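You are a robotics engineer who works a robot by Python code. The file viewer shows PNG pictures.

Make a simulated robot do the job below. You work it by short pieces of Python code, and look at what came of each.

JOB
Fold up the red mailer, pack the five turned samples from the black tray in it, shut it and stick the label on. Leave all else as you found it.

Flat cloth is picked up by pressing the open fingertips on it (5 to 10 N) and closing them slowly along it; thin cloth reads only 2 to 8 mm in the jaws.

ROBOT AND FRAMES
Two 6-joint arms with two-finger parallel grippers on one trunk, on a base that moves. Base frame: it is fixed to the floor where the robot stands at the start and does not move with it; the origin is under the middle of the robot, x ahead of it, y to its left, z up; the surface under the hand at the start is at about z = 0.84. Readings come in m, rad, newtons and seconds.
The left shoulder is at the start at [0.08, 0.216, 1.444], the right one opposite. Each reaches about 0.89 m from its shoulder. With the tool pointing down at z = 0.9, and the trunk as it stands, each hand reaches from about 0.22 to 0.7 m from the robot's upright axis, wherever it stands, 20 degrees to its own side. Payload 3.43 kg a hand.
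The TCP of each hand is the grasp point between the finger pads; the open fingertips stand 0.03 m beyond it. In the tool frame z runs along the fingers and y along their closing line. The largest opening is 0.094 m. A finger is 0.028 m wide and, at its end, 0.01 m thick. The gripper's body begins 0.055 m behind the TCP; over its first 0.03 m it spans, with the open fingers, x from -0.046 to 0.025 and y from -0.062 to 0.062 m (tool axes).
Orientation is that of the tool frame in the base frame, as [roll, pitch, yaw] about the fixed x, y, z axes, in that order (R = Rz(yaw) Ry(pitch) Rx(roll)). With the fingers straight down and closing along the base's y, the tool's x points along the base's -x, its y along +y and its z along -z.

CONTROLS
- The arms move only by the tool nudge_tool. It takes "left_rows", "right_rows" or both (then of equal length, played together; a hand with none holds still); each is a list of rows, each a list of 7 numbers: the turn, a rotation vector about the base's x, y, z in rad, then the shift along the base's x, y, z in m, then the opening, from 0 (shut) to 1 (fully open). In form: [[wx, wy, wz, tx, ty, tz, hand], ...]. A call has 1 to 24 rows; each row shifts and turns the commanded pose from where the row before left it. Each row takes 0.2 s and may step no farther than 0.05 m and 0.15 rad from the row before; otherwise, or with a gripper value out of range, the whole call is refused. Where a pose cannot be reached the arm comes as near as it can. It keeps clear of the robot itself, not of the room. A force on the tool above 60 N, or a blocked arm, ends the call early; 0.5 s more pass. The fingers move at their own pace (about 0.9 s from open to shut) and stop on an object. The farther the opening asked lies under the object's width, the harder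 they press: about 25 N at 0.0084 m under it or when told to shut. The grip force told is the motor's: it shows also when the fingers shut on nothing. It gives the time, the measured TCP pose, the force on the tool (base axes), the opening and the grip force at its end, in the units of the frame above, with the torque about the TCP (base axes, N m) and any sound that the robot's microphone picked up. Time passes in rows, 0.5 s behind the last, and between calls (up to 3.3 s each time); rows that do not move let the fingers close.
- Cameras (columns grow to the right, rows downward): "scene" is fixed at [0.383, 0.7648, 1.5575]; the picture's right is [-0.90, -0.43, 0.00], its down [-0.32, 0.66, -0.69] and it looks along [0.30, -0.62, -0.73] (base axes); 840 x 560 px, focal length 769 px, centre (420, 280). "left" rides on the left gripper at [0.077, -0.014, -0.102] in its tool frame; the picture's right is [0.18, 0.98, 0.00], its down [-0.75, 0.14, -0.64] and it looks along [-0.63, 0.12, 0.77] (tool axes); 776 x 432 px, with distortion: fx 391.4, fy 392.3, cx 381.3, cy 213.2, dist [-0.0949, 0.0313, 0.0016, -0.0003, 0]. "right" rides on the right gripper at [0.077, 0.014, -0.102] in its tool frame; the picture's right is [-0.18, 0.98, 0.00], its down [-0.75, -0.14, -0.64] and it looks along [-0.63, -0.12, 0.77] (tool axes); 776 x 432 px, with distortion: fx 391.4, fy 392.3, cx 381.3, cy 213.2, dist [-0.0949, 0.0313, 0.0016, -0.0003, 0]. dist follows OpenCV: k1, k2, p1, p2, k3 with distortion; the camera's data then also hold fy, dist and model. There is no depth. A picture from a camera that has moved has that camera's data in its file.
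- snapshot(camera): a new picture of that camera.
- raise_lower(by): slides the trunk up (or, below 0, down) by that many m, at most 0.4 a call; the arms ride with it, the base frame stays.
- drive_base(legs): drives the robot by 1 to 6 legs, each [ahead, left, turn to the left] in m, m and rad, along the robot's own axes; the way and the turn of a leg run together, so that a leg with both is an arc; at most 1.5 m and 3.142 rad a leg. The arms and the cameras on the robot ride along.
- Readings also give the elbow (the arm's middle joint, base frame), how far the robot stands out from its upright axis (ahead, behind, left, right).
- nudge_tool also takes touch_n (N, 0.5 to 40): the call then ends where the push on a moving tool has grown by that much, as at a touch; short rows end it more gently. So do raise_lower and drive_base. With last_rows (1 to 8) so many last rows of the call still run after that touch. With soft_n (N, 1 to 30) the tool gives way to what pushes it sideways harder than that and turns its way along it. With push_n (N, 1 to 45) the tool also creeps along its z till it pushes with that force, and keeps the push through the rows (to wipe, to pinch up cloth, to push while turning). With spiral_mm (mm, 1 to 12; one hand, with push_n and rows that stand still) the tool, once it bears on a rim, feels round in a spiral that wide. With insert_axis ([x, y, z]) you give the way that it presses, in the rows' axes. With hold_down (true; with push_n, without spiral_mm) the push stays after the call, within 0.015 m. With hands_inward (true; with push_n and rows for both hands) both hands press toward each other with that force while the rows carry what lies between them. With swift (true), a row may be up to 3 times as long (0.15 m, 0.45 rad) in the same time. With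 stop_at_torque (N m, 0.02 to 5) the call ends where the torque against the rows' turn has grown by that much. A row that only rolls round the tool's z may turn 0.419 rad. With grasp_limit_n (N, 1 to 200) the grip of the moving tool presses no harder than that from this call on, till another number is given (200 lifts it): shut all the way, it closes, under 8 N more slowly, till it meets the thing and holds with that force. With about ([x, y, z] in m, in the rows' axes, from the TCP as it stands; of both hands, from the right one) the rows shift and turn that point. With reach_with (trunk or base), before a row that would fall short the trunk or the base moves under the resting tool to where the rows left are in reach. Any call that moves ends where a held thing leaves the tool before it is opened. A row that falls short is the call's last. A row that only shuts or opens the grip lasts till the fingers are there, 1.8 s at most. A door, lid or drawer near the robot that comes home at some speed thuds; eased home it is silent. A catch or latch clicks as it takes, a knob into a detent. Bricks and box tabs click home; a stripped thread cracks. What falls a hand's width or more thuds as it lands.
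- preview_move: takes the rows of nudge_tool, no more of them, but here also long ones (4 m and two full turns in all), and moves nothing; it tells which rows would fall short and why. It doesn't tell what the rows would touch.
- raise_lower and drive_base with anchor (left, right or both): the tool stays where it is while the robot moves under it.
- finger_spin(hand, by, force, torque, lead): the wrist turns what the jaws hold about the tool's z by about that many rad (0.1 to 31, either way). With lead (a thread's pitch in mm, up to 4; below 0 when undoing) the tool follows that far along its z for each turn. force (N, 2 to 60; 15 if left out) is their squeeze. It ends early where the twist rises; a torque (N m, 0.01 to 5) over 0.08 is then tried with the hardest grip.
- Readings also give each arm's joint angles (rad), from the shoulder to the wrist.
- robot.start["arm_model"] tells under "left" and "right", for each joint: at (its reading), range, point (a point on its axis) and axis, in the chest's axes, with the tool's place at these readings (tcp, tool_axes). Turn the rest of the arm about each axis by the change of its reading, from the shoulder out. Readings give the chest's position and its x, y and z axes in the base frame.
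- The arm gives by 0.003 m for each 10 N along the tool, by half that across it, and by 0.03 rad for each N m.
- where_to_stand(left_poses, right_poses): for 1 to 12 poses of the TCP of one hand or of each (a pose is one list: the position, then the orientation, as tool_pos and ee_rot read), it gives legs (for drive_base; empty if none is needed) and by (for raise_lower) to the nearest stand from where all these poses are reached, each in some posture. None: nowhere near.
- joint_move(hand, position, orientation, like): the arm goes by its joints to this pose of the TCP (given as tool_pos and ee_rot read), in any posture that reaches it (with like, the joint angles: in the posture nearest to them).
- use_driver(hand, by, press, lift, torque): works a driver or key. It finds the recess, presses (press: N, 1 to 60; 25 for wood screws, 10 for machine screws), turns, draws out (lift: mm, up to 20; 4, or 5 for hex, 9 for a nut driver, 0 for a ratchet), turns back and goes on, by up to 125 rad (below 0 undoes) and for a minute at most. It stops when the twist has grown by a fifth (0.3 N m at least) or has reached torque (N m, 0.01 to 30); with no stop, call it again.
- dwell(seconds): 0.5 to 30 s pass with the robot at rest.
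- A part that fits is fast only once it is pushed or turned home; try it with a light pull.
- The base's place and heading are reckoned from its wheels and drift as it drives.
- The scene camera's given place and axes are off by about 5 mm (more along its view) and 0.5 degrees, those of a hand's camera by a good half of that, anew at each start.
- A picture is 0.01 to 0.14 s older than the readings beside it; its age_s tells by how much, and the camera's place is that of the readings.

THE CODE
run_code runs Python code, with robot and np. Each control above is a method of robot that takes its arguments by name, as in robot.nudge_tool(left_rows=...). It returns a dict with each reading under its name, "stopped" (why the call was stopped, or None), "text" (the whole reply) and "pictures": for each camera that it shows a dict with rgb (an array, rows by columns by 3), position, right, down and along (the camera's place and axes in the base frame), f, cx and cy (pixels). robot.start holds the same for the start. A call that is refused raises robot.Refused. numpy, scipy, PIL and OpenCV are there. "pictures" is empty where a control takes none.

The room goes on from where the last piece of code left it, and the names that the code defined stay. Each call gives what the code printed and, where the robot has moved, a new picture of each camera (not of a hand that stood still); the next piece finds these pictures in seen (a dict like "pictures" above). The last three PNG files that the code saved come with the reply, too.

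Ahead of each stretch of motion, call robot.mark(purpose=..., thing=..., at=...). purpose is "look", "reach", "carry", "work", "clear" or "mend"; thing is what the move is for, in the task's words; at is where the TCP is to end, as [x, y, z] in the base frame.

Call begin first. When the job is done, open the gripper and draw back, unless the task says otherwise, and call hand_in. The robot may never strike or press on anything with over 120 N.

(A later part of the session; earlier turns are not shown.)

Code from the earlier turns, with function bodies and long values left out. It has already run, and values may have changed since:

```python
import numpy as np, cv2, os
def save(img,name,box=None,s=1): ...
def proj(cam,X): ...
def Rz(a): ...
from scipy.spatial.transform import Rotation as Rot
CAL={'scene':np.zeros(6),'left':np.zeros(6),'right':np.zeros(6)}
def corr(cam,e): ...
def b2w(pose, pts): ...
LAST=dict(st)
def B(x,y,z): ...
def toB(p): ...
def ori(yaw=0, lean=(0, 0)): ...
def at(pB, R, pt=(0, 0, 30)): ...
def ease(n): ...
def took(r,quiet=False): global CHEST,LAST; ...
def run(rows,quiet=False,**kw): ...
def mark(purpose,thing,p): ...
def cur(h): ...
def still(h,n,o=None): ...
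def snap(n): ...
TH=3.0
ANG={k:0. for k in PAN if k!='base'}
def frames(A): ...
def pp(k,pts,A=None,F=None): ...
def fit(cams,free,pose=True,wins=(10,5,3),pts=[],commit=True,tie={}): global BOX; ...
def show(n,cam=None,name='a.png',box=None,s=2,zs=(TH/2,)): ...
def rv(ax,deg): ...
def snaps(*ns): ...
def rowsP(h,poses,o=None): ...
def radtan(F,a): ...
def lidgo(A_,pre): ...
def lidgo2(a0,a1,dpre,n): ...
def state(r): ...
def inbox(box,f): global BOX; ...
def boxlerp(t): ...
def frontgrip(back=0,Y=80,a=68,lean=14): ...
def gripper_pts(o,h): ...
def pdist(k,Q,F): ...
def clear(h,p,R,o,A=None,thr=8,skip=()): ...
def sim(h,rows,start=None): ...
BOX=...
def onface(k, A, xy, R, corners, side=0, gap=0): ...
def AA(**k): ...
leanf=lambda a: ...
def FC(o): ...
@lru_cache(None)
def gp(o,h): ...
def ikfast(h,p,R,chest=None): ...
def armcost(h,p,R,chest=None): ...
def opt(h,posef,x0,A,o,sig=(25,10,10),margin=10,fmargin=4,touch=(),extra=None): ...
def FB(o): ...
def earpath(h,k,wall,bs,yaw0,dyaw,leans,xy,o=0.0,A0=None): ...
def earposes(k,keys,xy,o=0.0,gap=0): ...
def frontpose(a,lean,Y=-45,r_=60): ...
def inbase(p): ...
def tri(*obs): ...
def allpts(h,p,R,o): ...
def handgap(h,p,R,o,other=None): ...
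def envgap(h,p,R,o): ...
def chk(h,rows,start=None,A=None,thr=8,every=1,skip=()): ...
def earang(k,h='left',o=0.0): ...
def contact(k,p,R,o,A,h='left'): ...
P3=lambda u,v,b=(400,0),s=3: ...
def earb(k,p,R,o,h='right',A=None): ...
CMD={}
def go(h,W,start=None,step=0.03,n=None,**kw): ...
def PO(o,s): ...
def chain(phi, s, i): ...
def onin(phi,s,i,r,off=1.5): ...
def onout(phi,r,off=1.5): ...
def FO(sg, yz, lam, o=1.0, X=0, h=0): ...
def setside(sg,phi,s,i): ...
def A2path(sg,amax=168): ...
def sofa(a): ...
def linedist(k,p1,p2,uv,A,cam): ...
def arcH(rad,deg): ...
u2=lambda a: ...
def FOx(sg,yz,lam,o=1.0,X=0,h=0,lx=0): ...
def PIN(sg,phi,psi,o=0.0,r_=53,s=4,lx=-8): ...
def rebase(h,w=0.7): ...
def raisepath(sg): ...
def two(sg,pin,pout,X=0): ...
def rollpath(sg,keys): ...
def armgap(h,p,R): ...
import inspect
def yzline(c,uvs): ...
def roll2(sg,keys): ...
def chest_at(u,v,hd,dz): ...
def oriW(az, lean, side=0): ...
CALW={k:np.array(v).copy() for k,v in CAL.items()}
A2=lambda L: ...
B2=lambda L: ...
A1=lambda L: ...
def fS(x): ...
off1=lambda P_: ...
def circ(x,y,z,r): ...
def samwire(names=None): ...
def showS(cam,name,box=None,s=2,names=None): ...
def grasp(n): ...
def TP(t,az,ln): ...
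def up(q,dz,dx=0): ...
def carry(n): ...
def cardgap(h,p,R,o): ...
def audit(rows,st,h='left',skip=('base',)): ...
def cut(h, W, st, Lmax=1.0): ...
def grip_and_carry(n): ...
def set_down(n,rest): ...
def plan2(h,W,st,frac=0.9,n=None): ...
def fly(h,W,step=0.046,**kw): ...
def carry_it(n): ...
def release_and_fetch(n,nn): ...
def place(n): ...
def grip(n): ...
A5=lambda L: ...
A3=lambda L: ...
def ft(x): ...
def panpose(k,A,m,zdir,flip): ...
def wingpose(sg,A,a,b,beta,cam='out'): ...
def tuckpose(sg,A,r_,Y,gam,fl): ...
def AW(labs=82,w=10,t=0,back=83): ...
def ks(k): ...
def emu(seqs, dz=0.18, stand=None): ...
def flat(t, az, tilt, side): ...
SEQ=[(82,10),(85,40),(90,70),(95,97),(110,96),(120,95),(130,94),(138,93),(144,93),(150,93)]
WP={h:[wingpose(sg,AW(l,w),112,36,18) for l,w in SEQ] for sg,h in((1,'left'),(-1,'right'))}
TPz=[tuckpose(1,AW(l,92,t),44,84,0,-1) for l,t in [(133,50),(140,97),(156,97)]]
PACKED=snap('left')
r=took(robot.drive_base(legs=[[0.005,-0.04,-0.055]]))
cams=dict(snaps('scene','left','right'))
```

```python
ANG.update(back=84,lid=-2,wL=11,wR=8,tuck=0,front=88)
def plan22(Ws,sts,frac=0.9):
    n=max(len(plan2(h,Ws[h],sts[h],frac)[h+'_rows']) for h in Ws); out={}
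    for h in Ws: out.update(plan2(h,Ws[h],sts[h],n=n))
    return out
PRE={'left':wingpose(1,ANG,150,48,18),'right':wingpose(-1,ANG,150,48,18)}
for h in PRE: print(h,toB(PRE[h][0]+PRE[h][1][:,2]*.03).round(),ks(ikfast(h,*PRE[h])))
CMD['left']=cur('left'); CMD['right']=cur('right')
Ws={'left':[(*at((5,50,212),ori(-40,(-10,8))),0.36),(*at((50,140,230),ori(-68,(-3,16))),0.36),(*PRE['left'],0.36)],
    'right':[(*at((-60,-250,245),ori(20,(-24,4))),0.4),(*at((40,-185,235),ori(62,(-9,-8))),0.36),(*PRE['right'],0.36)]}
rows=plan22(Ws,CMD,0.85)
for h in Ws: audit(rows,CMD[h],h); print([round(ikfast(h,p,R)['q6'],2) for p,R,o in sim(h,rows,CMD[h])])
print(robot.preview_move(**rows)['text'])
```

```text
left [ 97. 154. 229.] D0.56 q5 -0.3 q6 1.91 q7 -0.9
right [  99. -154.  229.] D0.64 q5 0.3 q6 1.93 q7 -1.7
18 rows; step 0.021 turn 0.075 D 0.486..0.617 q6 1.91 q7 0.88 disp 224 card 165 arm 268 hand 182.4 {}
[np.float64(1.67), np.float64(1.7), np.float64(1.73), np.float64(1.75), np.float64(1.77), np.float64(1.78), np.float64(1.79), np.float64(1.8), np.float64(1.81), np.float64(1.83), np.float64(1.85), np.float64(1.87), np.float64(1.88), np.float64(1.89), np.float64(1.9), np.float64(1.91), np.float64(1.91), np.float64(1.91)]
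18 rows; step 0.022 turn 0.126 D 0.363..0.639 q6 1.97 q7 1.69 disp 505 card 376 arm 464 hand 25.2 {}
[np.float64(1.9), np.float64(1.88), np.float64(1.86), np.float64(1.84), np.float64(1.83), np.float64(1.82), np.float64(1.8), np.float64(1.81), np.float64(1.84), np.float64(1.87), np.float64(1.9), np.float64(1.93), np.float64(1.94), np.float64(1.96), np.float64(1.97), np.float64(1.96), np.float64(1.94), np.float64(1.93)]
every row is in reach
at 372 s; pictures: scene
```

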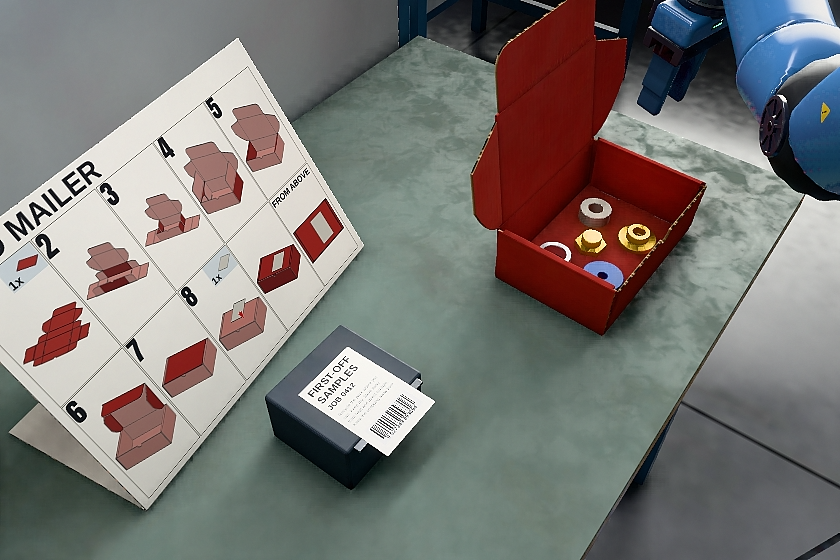

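```python
mark('reach','lid wings of the red mailer',PRE['left'][0])
r=run(rows)
for h in PRE: CMD[h]=PRE[h]
cams=dict(snaps('scene','left','right'))
show('left',cams['left'],'a.png',s=2); show('right',cams['right'],'b.png',s=2)
```

```text
stopped: None | clock 376.9
left tipB [ 95.6 159.7 231.8] zB [-0.077 -0.305 -0.949] yB [ 0.971  0.193 -0.141] F_B [0.4 0.2 0. ] T_B [ 0.   -0.01  0.03] open 0.0339 grip 0.0
right tipB [  99.7 -147.2  231.6] zB [-0.087  0.306 -0.948] yB [-0.982  0.136  0.133] F_B [-0.3  0.3 -0.6] T_B [-0.   -0.04 -0.03] open 0.0342 grip 0.0
  > left joints allow a turn about the tool's z of: [2.094, -3.84]
  > right joints allow a turn about the tool's z of: [4.538, -1.222]
at 377 s; pictures: scene, right, left, a.png, b.png
```

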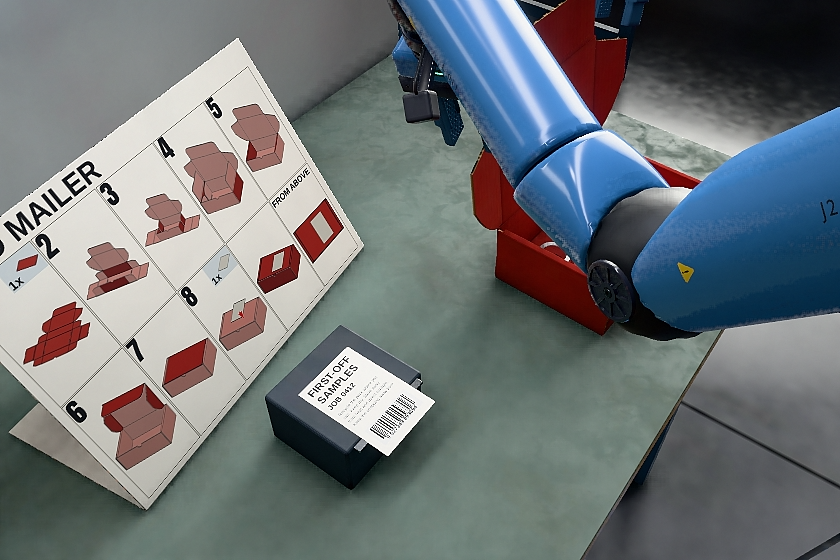

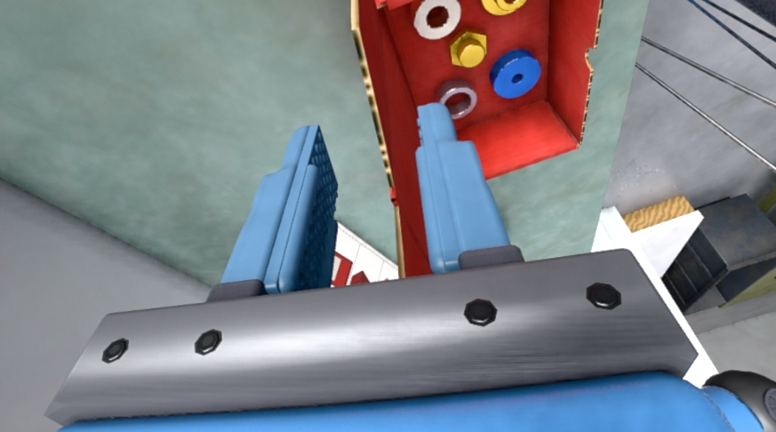

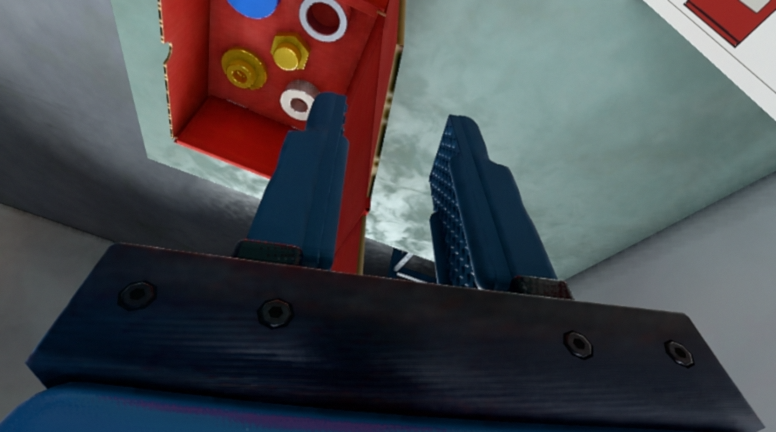

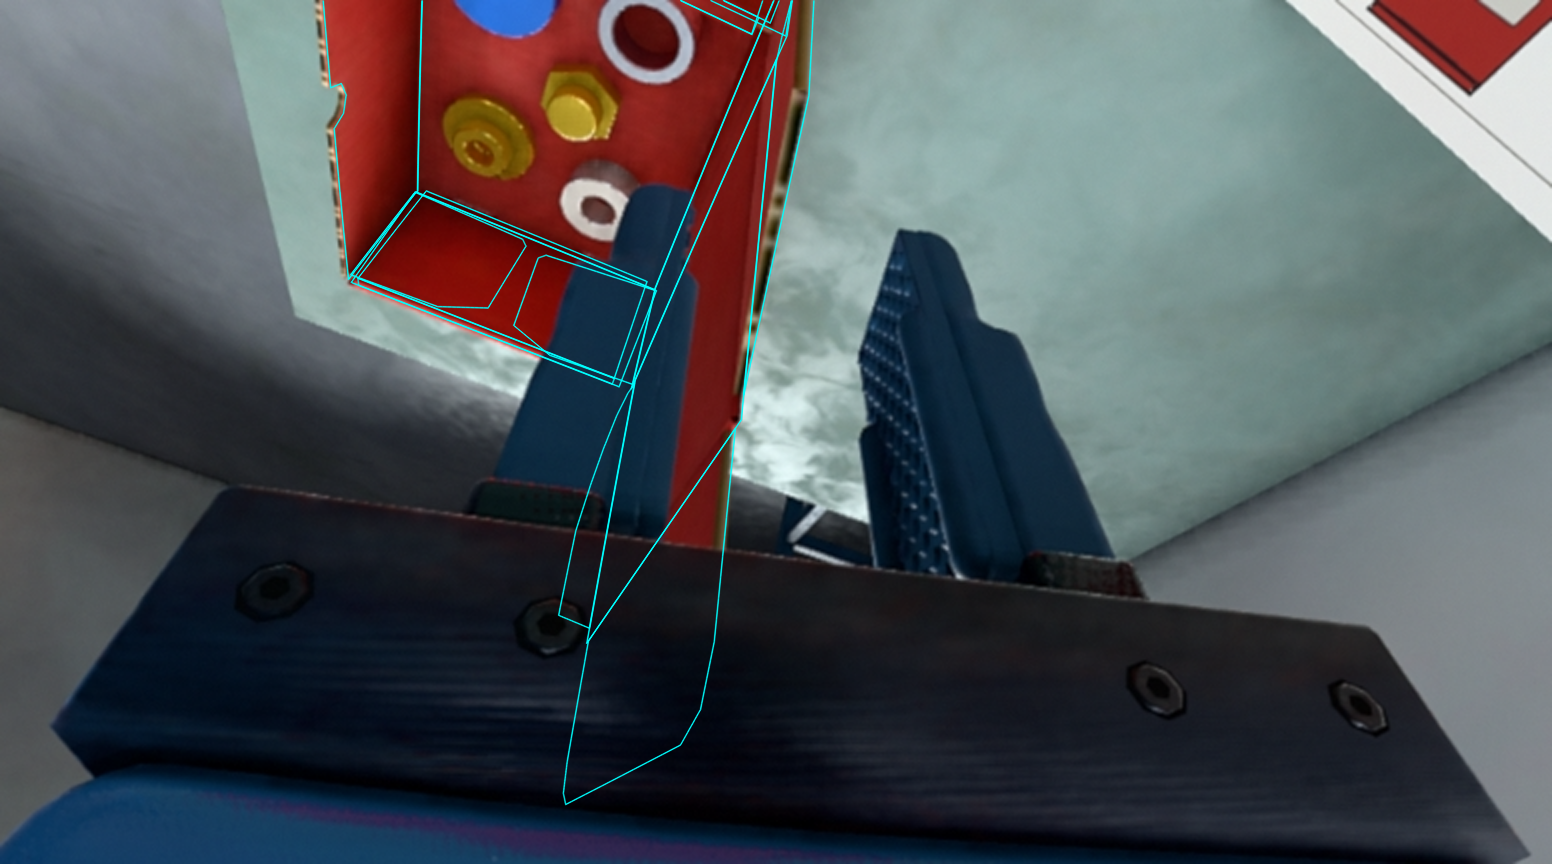

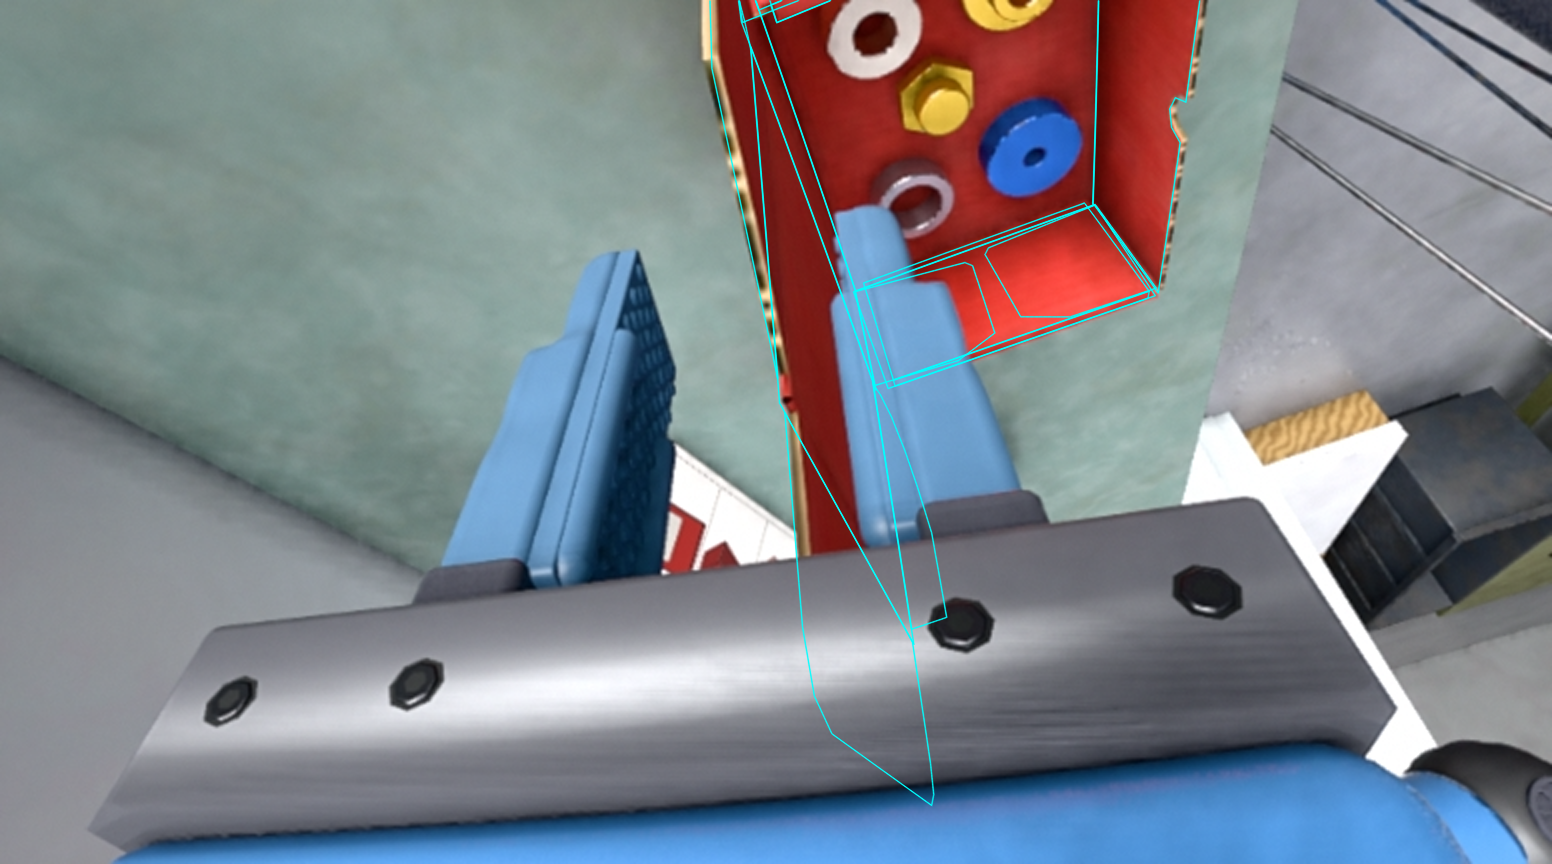

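```python
save(cams['left']['rgb'],'a.png',box=(330,0,450,280),s=4); save(cams['right']['rgb'],'b.png',box=(320,0,440,280),s=4)
pts=[(0,'wL',(273,174.8,1.5),np.array([400,47.])),(0,'lid',(304.2,106.5,1.5),np.array([367.5,210.])),(1,'wR',(273,-174.8,1.5),np.array([353.5,30.])),(1,'lid',(304.2,-106.5,1.5),np.array([394.5,199.]))]
A,bx=fit([('left',cams['left']),('right',cams['right'])],['front','back','lid','wL','wR'],wins=(3,2,2),pts=pts,commit=False)
print(LAST['chest position'],LAST['chest axes'],LAST['robot x, y, heading'])
for h in PRE: print(h,(Rz(BOX[3]).T@(cur(h)[0]-CMD[h][0])*1000).round(1),(Rz(BOX[3]).T@(np.array(LAST[h+'_tool_pos'])-CMD[h][0])*1000).round(1),np.degrees(Rz(BOX[3]).T@Rot.from_matrix(cur(h)[1]@CMD[h][1].T).as_rotvec()).round(2))
```

```text
obs [{'front': 26, 'back': 2, 'lid': 19, 'tuck': 3, 'wL': 15, 'feR': 4, 'oR': 20, 'sR': 20, 'iR': 6}, {'front': 27, 'lid': 8, 'tuck': 3, 'feL': 5, 'oL': 20, 'sL': 19, 'wR': 14}] rms 0.66
box moved [ 7.7 -1.2  0. ] -0.22 {'front': 80.2, 'back': 84.0, 'lid': 1.4, 'wL': 13.5, 'wR': 8.3}
[0.0566, 0.3296, 1.5028] [[0.9241, -0.3821, -0.0003], [0.3821, 0.9241, 0.0], [0.0003, -0.0001, 1.0]] [0.0546, 0.3278, -0.392]
left [-1.   6.1  2.9] [-0.8  5.9  3. ] [-0.09  0.23  0.17]
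right [0.5 6.8 3.1] [0.7 7.  3.2] [ 0.03 -0.26  0.19]
at 377 s; pictures: a.png, b.png
```

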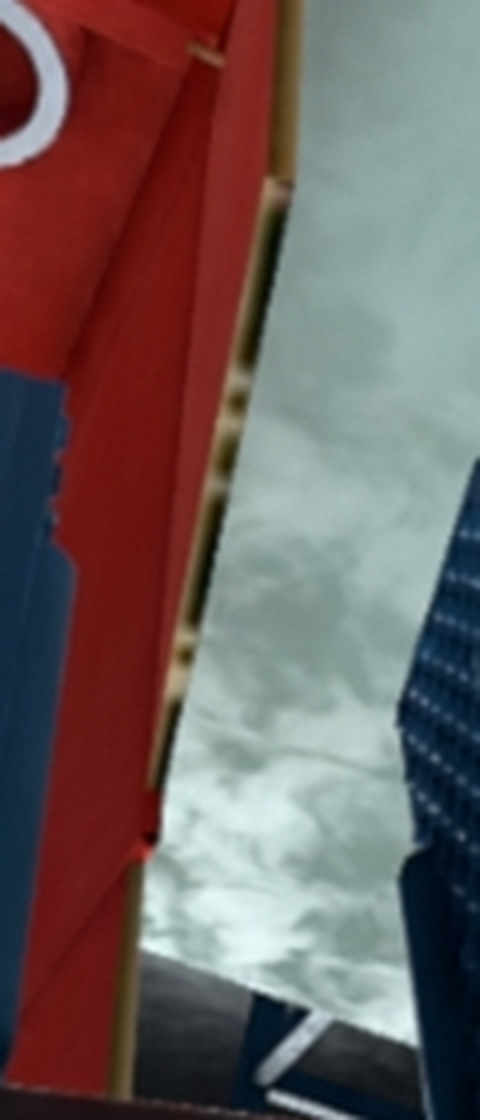

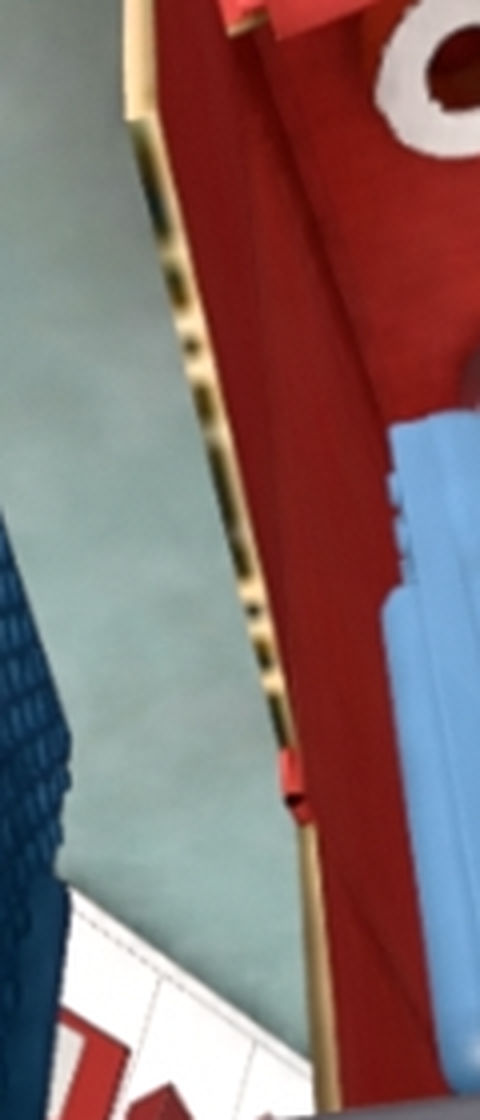

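```python
for h in PRE: CMD[h]=cur(h)
pts=[(0,'wL',(273,174.8,1.5),np.array([330+279/4-.5,181/4-.5])),(0,'wL',(297,106.5,1.5),np.array([330+155/4-.5,788/4-.5])),(1,'wR',(273,-174.8,1.5),np.array([320+143/4-.5,121/4-.5])),(1,'wR',(297,-106.5,1.5),np.array([320+290/4-.5,748/4-.5]))]
A,bx=fit([('left',cams['left']),('right',cams['right'])],['lid','wL','wR'],wins=(3,2,2),pts=pts,commit=True)
F=frames(ANG)
for ci,k,m,uv in pts:
    n_=['left','right'][ci]; print(n_,(proj(corr(cams[n_],CAL[n_]),b2w(BOX,pp(k,m)))[0]-uv).round(1))
show('left',cams['left'],'a.png',box=(130,0,450,290),s=4); show('right',cams['right'],'b.png',box=(320,0,640,290),s=4)
```

```text
obs [{'front': 26, 'lid': 7, 'tuck': 6, 'wL': 13, 'feR': 1, 'oR': 22, 'sR': 21, 'iR': 2}, {'front': 27, 'lid': 6, 'tuck': 6, 'feL': 1, 'oL': 22, 'sL': 20, 'wR': 12}] rms 0.55
box moved [-2.2 -0.7  0. ] -0.14 {'lid': -2.5, 'wL': 11.6, 'wR': 6.9}
left [-0.1  3. ]
left [0.9 0.6]
right [0.  0.9]
right [-1.6 -0.1]
at 377 s; pictures: a.png, b.png
```

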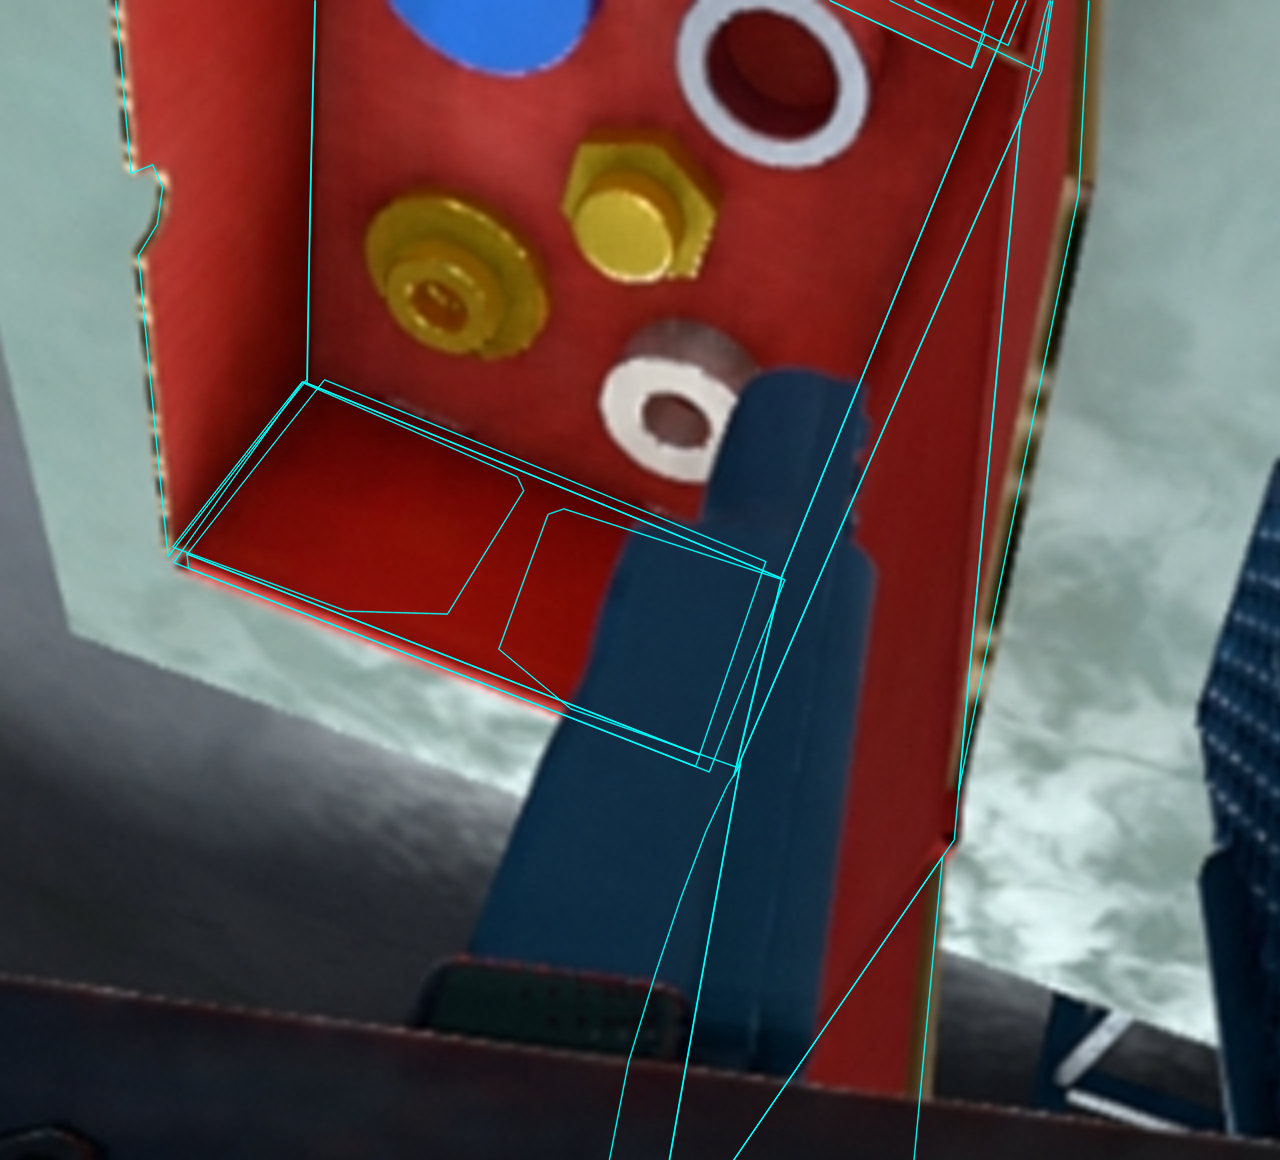

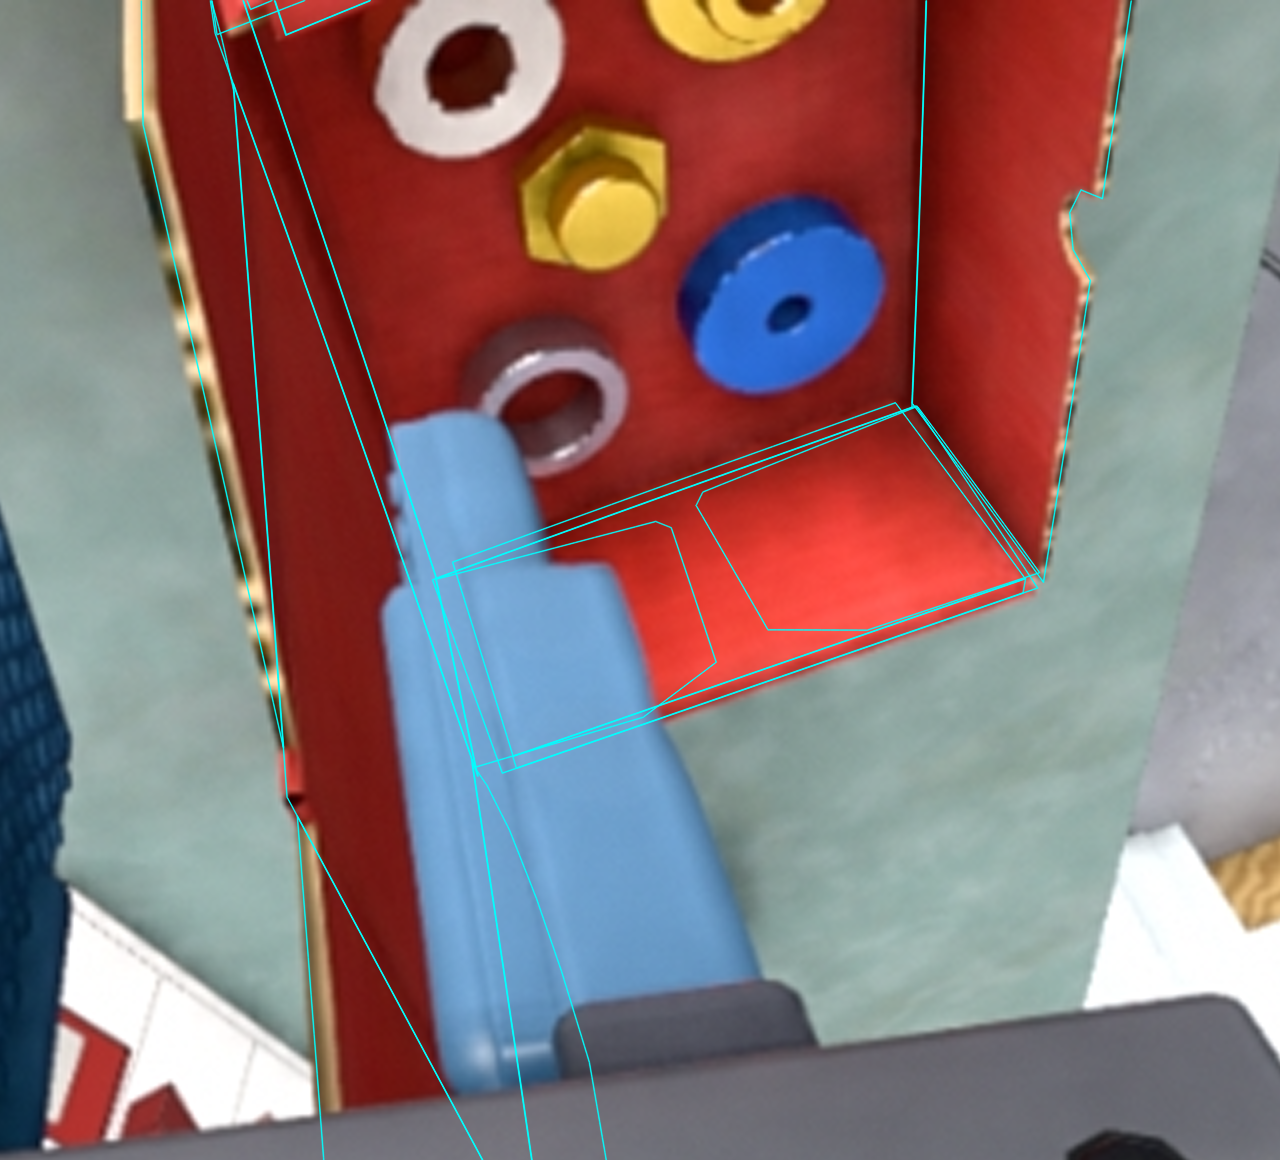

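```python
PA=(109,36,18)
G={'left':wingpose(1,ANG,*PA),'right':wingpose(-1,ANG,*PA)}
Ws={h:[(*wingpose(sg,ANG,133,43.5,18),0.3),(*G[h],0.2)] for sg,h in((1,'left'),(-1,'right'))}
rows=plan22(Ws,CMD,0.3); print(len(rows['left_rows']),robot.preview_move(**rows)['text'])
mark('reach','lid wings of the red mailer',G['left'][0])
r=run(rows)
for h in G: CMD[h]=G[h]
assert not r['stopped'] and max(np.linalg.norm(r[h+'_force']) for h in G)<4
r=run({**still('left',1,0.0),**still('right',1,0.0)})
for h in G: print(h,(Rz(BOX[3]).T@(cur(h)[0]-CMD[h][0])*1000).round(1))
```

```text
5 every row is in reach
stopped: None | clock 379.1
left tipB [ 94.6 139.2 186.7] zB [-0.079 -0.305 -0.949] yB [ 0.97   0.194 -0.143] F_B [ 0.1  0.2 -0.5] T_B [-0.01 -0.    0.  ] open 0.0185 grip 0.0
right tipB [  97.2 -144.2  185.5] zB [-0.101  0.309 -0.946] yB [-0.981  0.125  0.146] F_B [-0.9  0.4 -0.4] T_B [ 0.04 -0.01 -0.01] open 0.0196 grip 0.0
  > left joints allow a turn about the tool's z of: [2.094, -3.84]
  > right joints allow a turn about the tool's z of: [4.712, -1.222]
stopped: None | clock 379.8
left tipB [ 94.6 139.4 185.9] zB [-0.079 -0.305 -0.949] yB [ 0.97   0.195 -0.143] F_B [ 0.5  0.  -0.2] T_B [ 0.    0.   -0.01] open 0.0016 grip 24.8
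right tipB [  97.3 -144.1  184.8] zB [-0.102  0.309 -0.945] yB [-0.981  0.125  0.147] F_B [-1.1 -0.1  0.8] T_B [ 0.04 -0.02 -0.01] open 0.0022 grip 25.3
  > left_mean force: [0.13, 0.06, 0.17]
  > right_mean force: [-0.17, 0.08, 0.19]
  > left joints allow a turn about the tool's z of: [2.094, -3.84]
  > right joints allow a turn about the tool's z of: [4.712, -1.222]
left [ 0.9 -2.3 -2.1]
right [ 0.6 -1.9 -2.8]
at 380 s; pictures: scene, right, left
```

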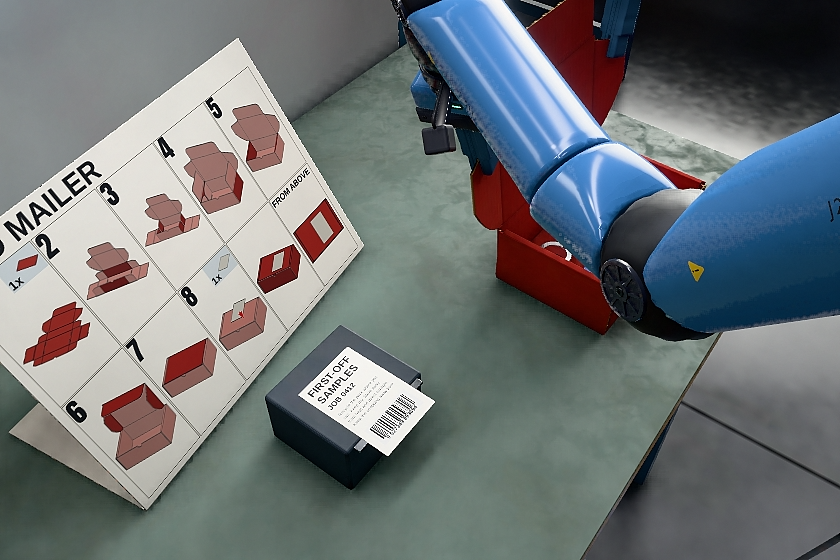

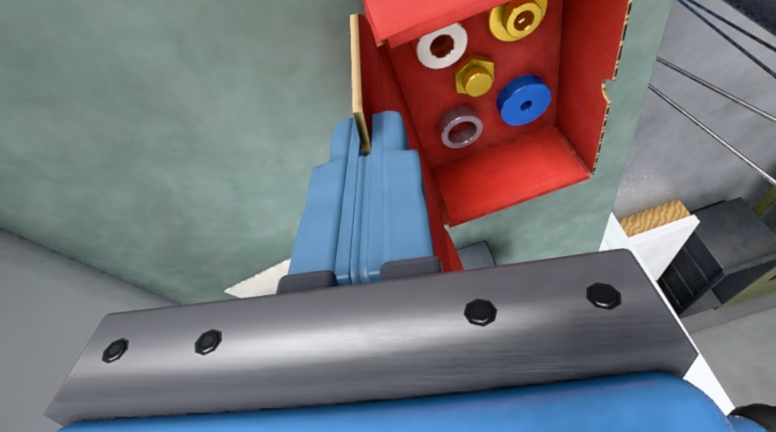

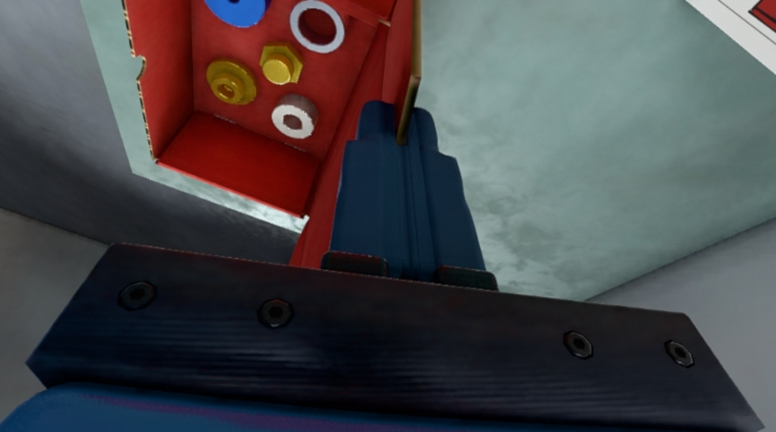

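```python
def panW(k,A):
    Rk,tk=frames(A)[k][:2]; return B(*tk),Rz(BOX[3])@Rk
def hold(h,k,A=None):
    t,Rk=panW(k,A or ANG); p,R=cur(h); return Rk.T@(p-t),Rk.T@R
def held(k,rel,A):
    t,Rk=panW(k,A); return t+Rk@rel[0],Rk@rel[1]
KEY={'left':'wL','right':'wR'}; REL={h:hold(h,KEY[h]) for h in KEY}; print({h:(REL[h][0]*1000).round(1) for h in REL})
A0=dict(ANG); e=ease(15)
As=[AA(wL=A0['wL']+(95-A0['wL'])*t,wR=A0['wR']+(95-A0['wR'])*t,lid=A0['lid']+(2-A0['lid'])*t) for t in e]
rows={}
for h in KEY: rows.update(rowsP(h,[held(KEY[h],REL[h],A) for A in As],o=0.0))
print(max(np.linalg.norm(w[:3]) for h in KEY for w in rows[h+'_rows']))
for h in KEY: print(h,[clear(h,*held(KEY[h],REL[h],A),0.03,A,thr=10,skip=(KEY[h],)) for A in As[::3]])
print('hands',[handgap('left',*held('wL',REL['left'],A),0.03,other=(*held('wR',REL['right'],A),0.03)) for A in As[::3]])
t=robot.preview_move(**rows)['text']; print(t)
if t.startswith('every'):
    mark('work','lid wings of the red mailer',held('wL',REL['left'],As[-1])[0])
    r=run(rows); ANG.update(As[-1])
    for h in KEY: print(h,(Rz(BOX[3]).T@(cur(h)[0]-held(KEY[h],REL[h],ANG)[0])*1000).round(1))
    cams=dict(snaps('scene','left','right')); show('left',cams['left'],'a.png',s=2); show('right',cams['right'],'b.png',s=2)
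```

```text
{'left': array([290.3, 149.3,   0.8]), 'right': array([ 289.6, -153.6,    0.3])}
0.11669403041880502
left [{}, {}, {}, {}, {}, {}]
right [{}, {}, {}, {}, {}, {}]
hands [240.6, 228.7, 200.9, 159.2, 123.7, 93.7]
every row is in reach
stopped: None | clock 383.3
left tipB [ 57.3 106.2 188. ] zB [ 0.241  0.021 -0.97 ] yB [-0.078  0.997  0.002] F_B [ 1.6 -3.  -0.4] T_B [ 0.01  0.01 -0.18] open 0.0019 grip 25.3
right tipB [  55.2 -103.4  188.9] zB [ 0.244 -0.025 -0.97 ] yB [ 0.081  0.997 -0.005] F_B [-0.7  2.7 -1.4] T_B [-0.04  0.03  0.21] open 0.0022 grip 25.0
  > left joints allow a turn about the tool's z of: [3.665, -2.269]
  > right joints allow a turn about the tool's z of: [2.967, -2.793]
left [-1.6  2.1 -0.2]
right [0.5 0.9 1.1]
at 383 s; pictures: scene, right, left, a.png, b.png
```

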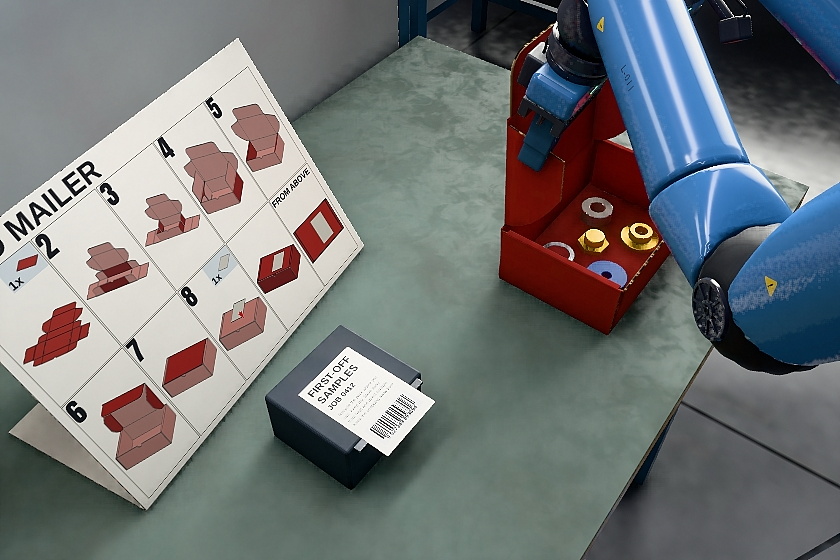

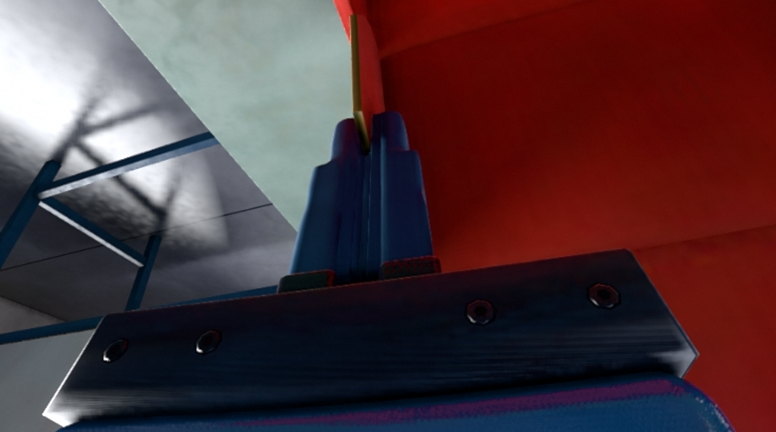

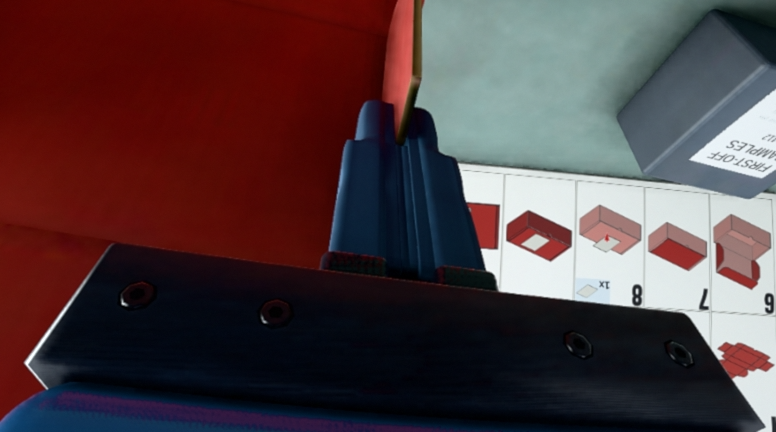

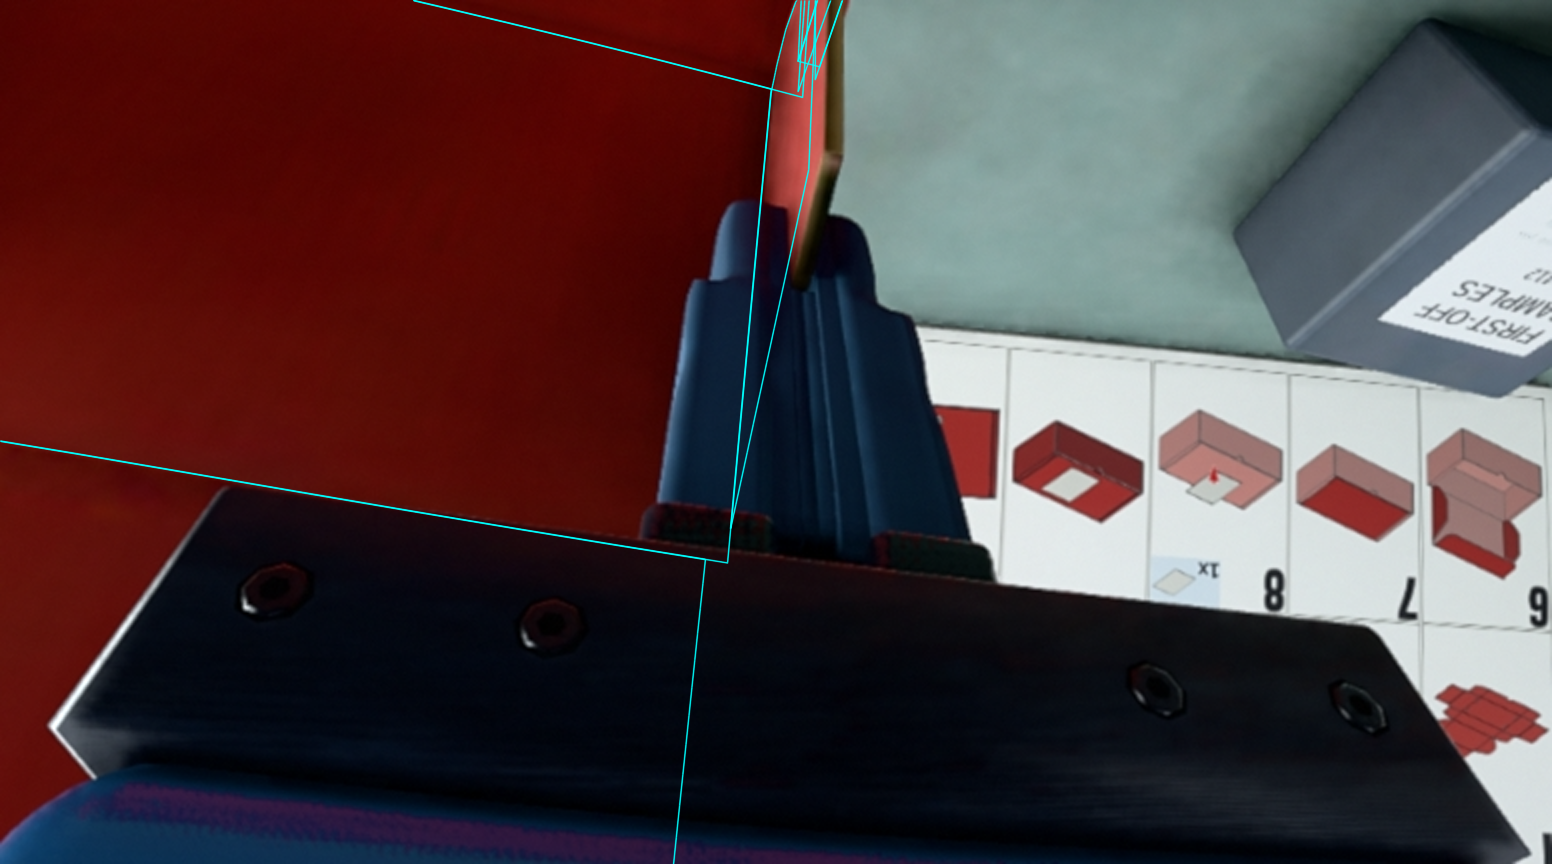

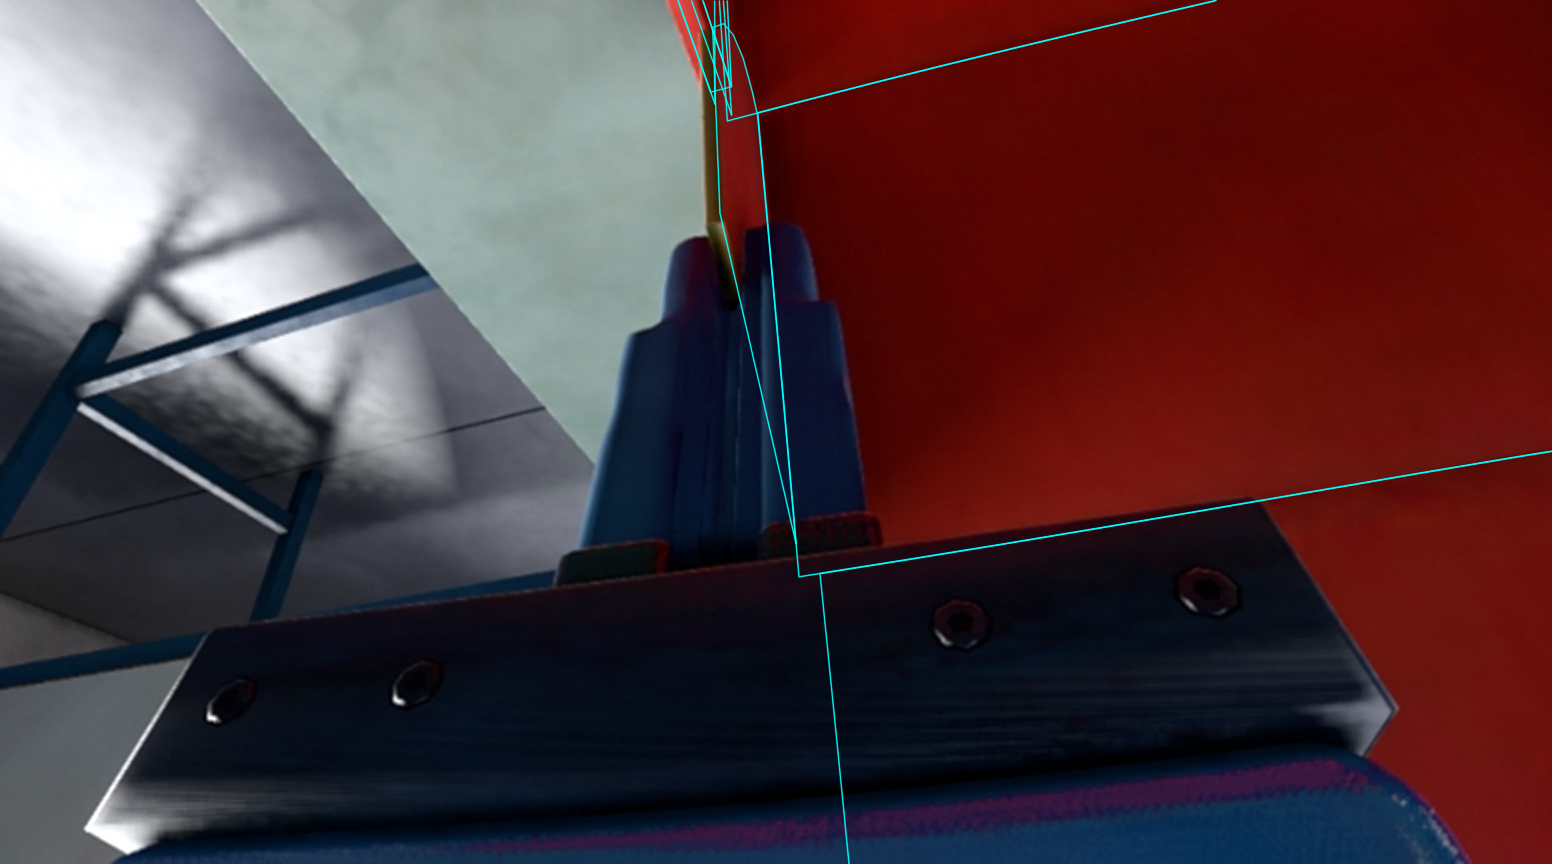

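```python
sc=cams['scene']; Rc=np.stack([sc['right'],sc['down'],sc['along']],1)
CAL['scene']=CALW['scene'].copy(); CAL['scene'][:3]+=Rc.T@(Rz(BOX[3])@np.array([-2.4,-2.9,0])/1000)
A,bx=fit([('scene',sc)],['back','lid','wL'],wins=(8,5,3),commit=False)
B0=BOX.copy(); An=dict(ANG); BOX=bx; ANG.update(A)
show('scene',sc,'a.png',box=(480,0,720,345),s=4)
show('left',cams['left'],'b.png',box=(200,0,560,300),s=3); show('right',cams['right'],'c.png',box=(220,0,580,300),s=3)
```

```text
obs [{'base': 59, 'front': 30, 'back': 17, 'lid': 31, 'tuck': 15, 'feL': 14, 'beL': 16, 'wL': 27, 'oL': 48, 'sL': 1, 'iL': 1, 'wR': 4, 'oR': 5, 'sR': 5}] rms 1.78
box moved [-2.4 -2.2  0. ] 0.74 {'back': 84.2, 'lid': 1.7, 'wL': 157.9}
at 383 s; pictures: a.png, b.png, c.png
```

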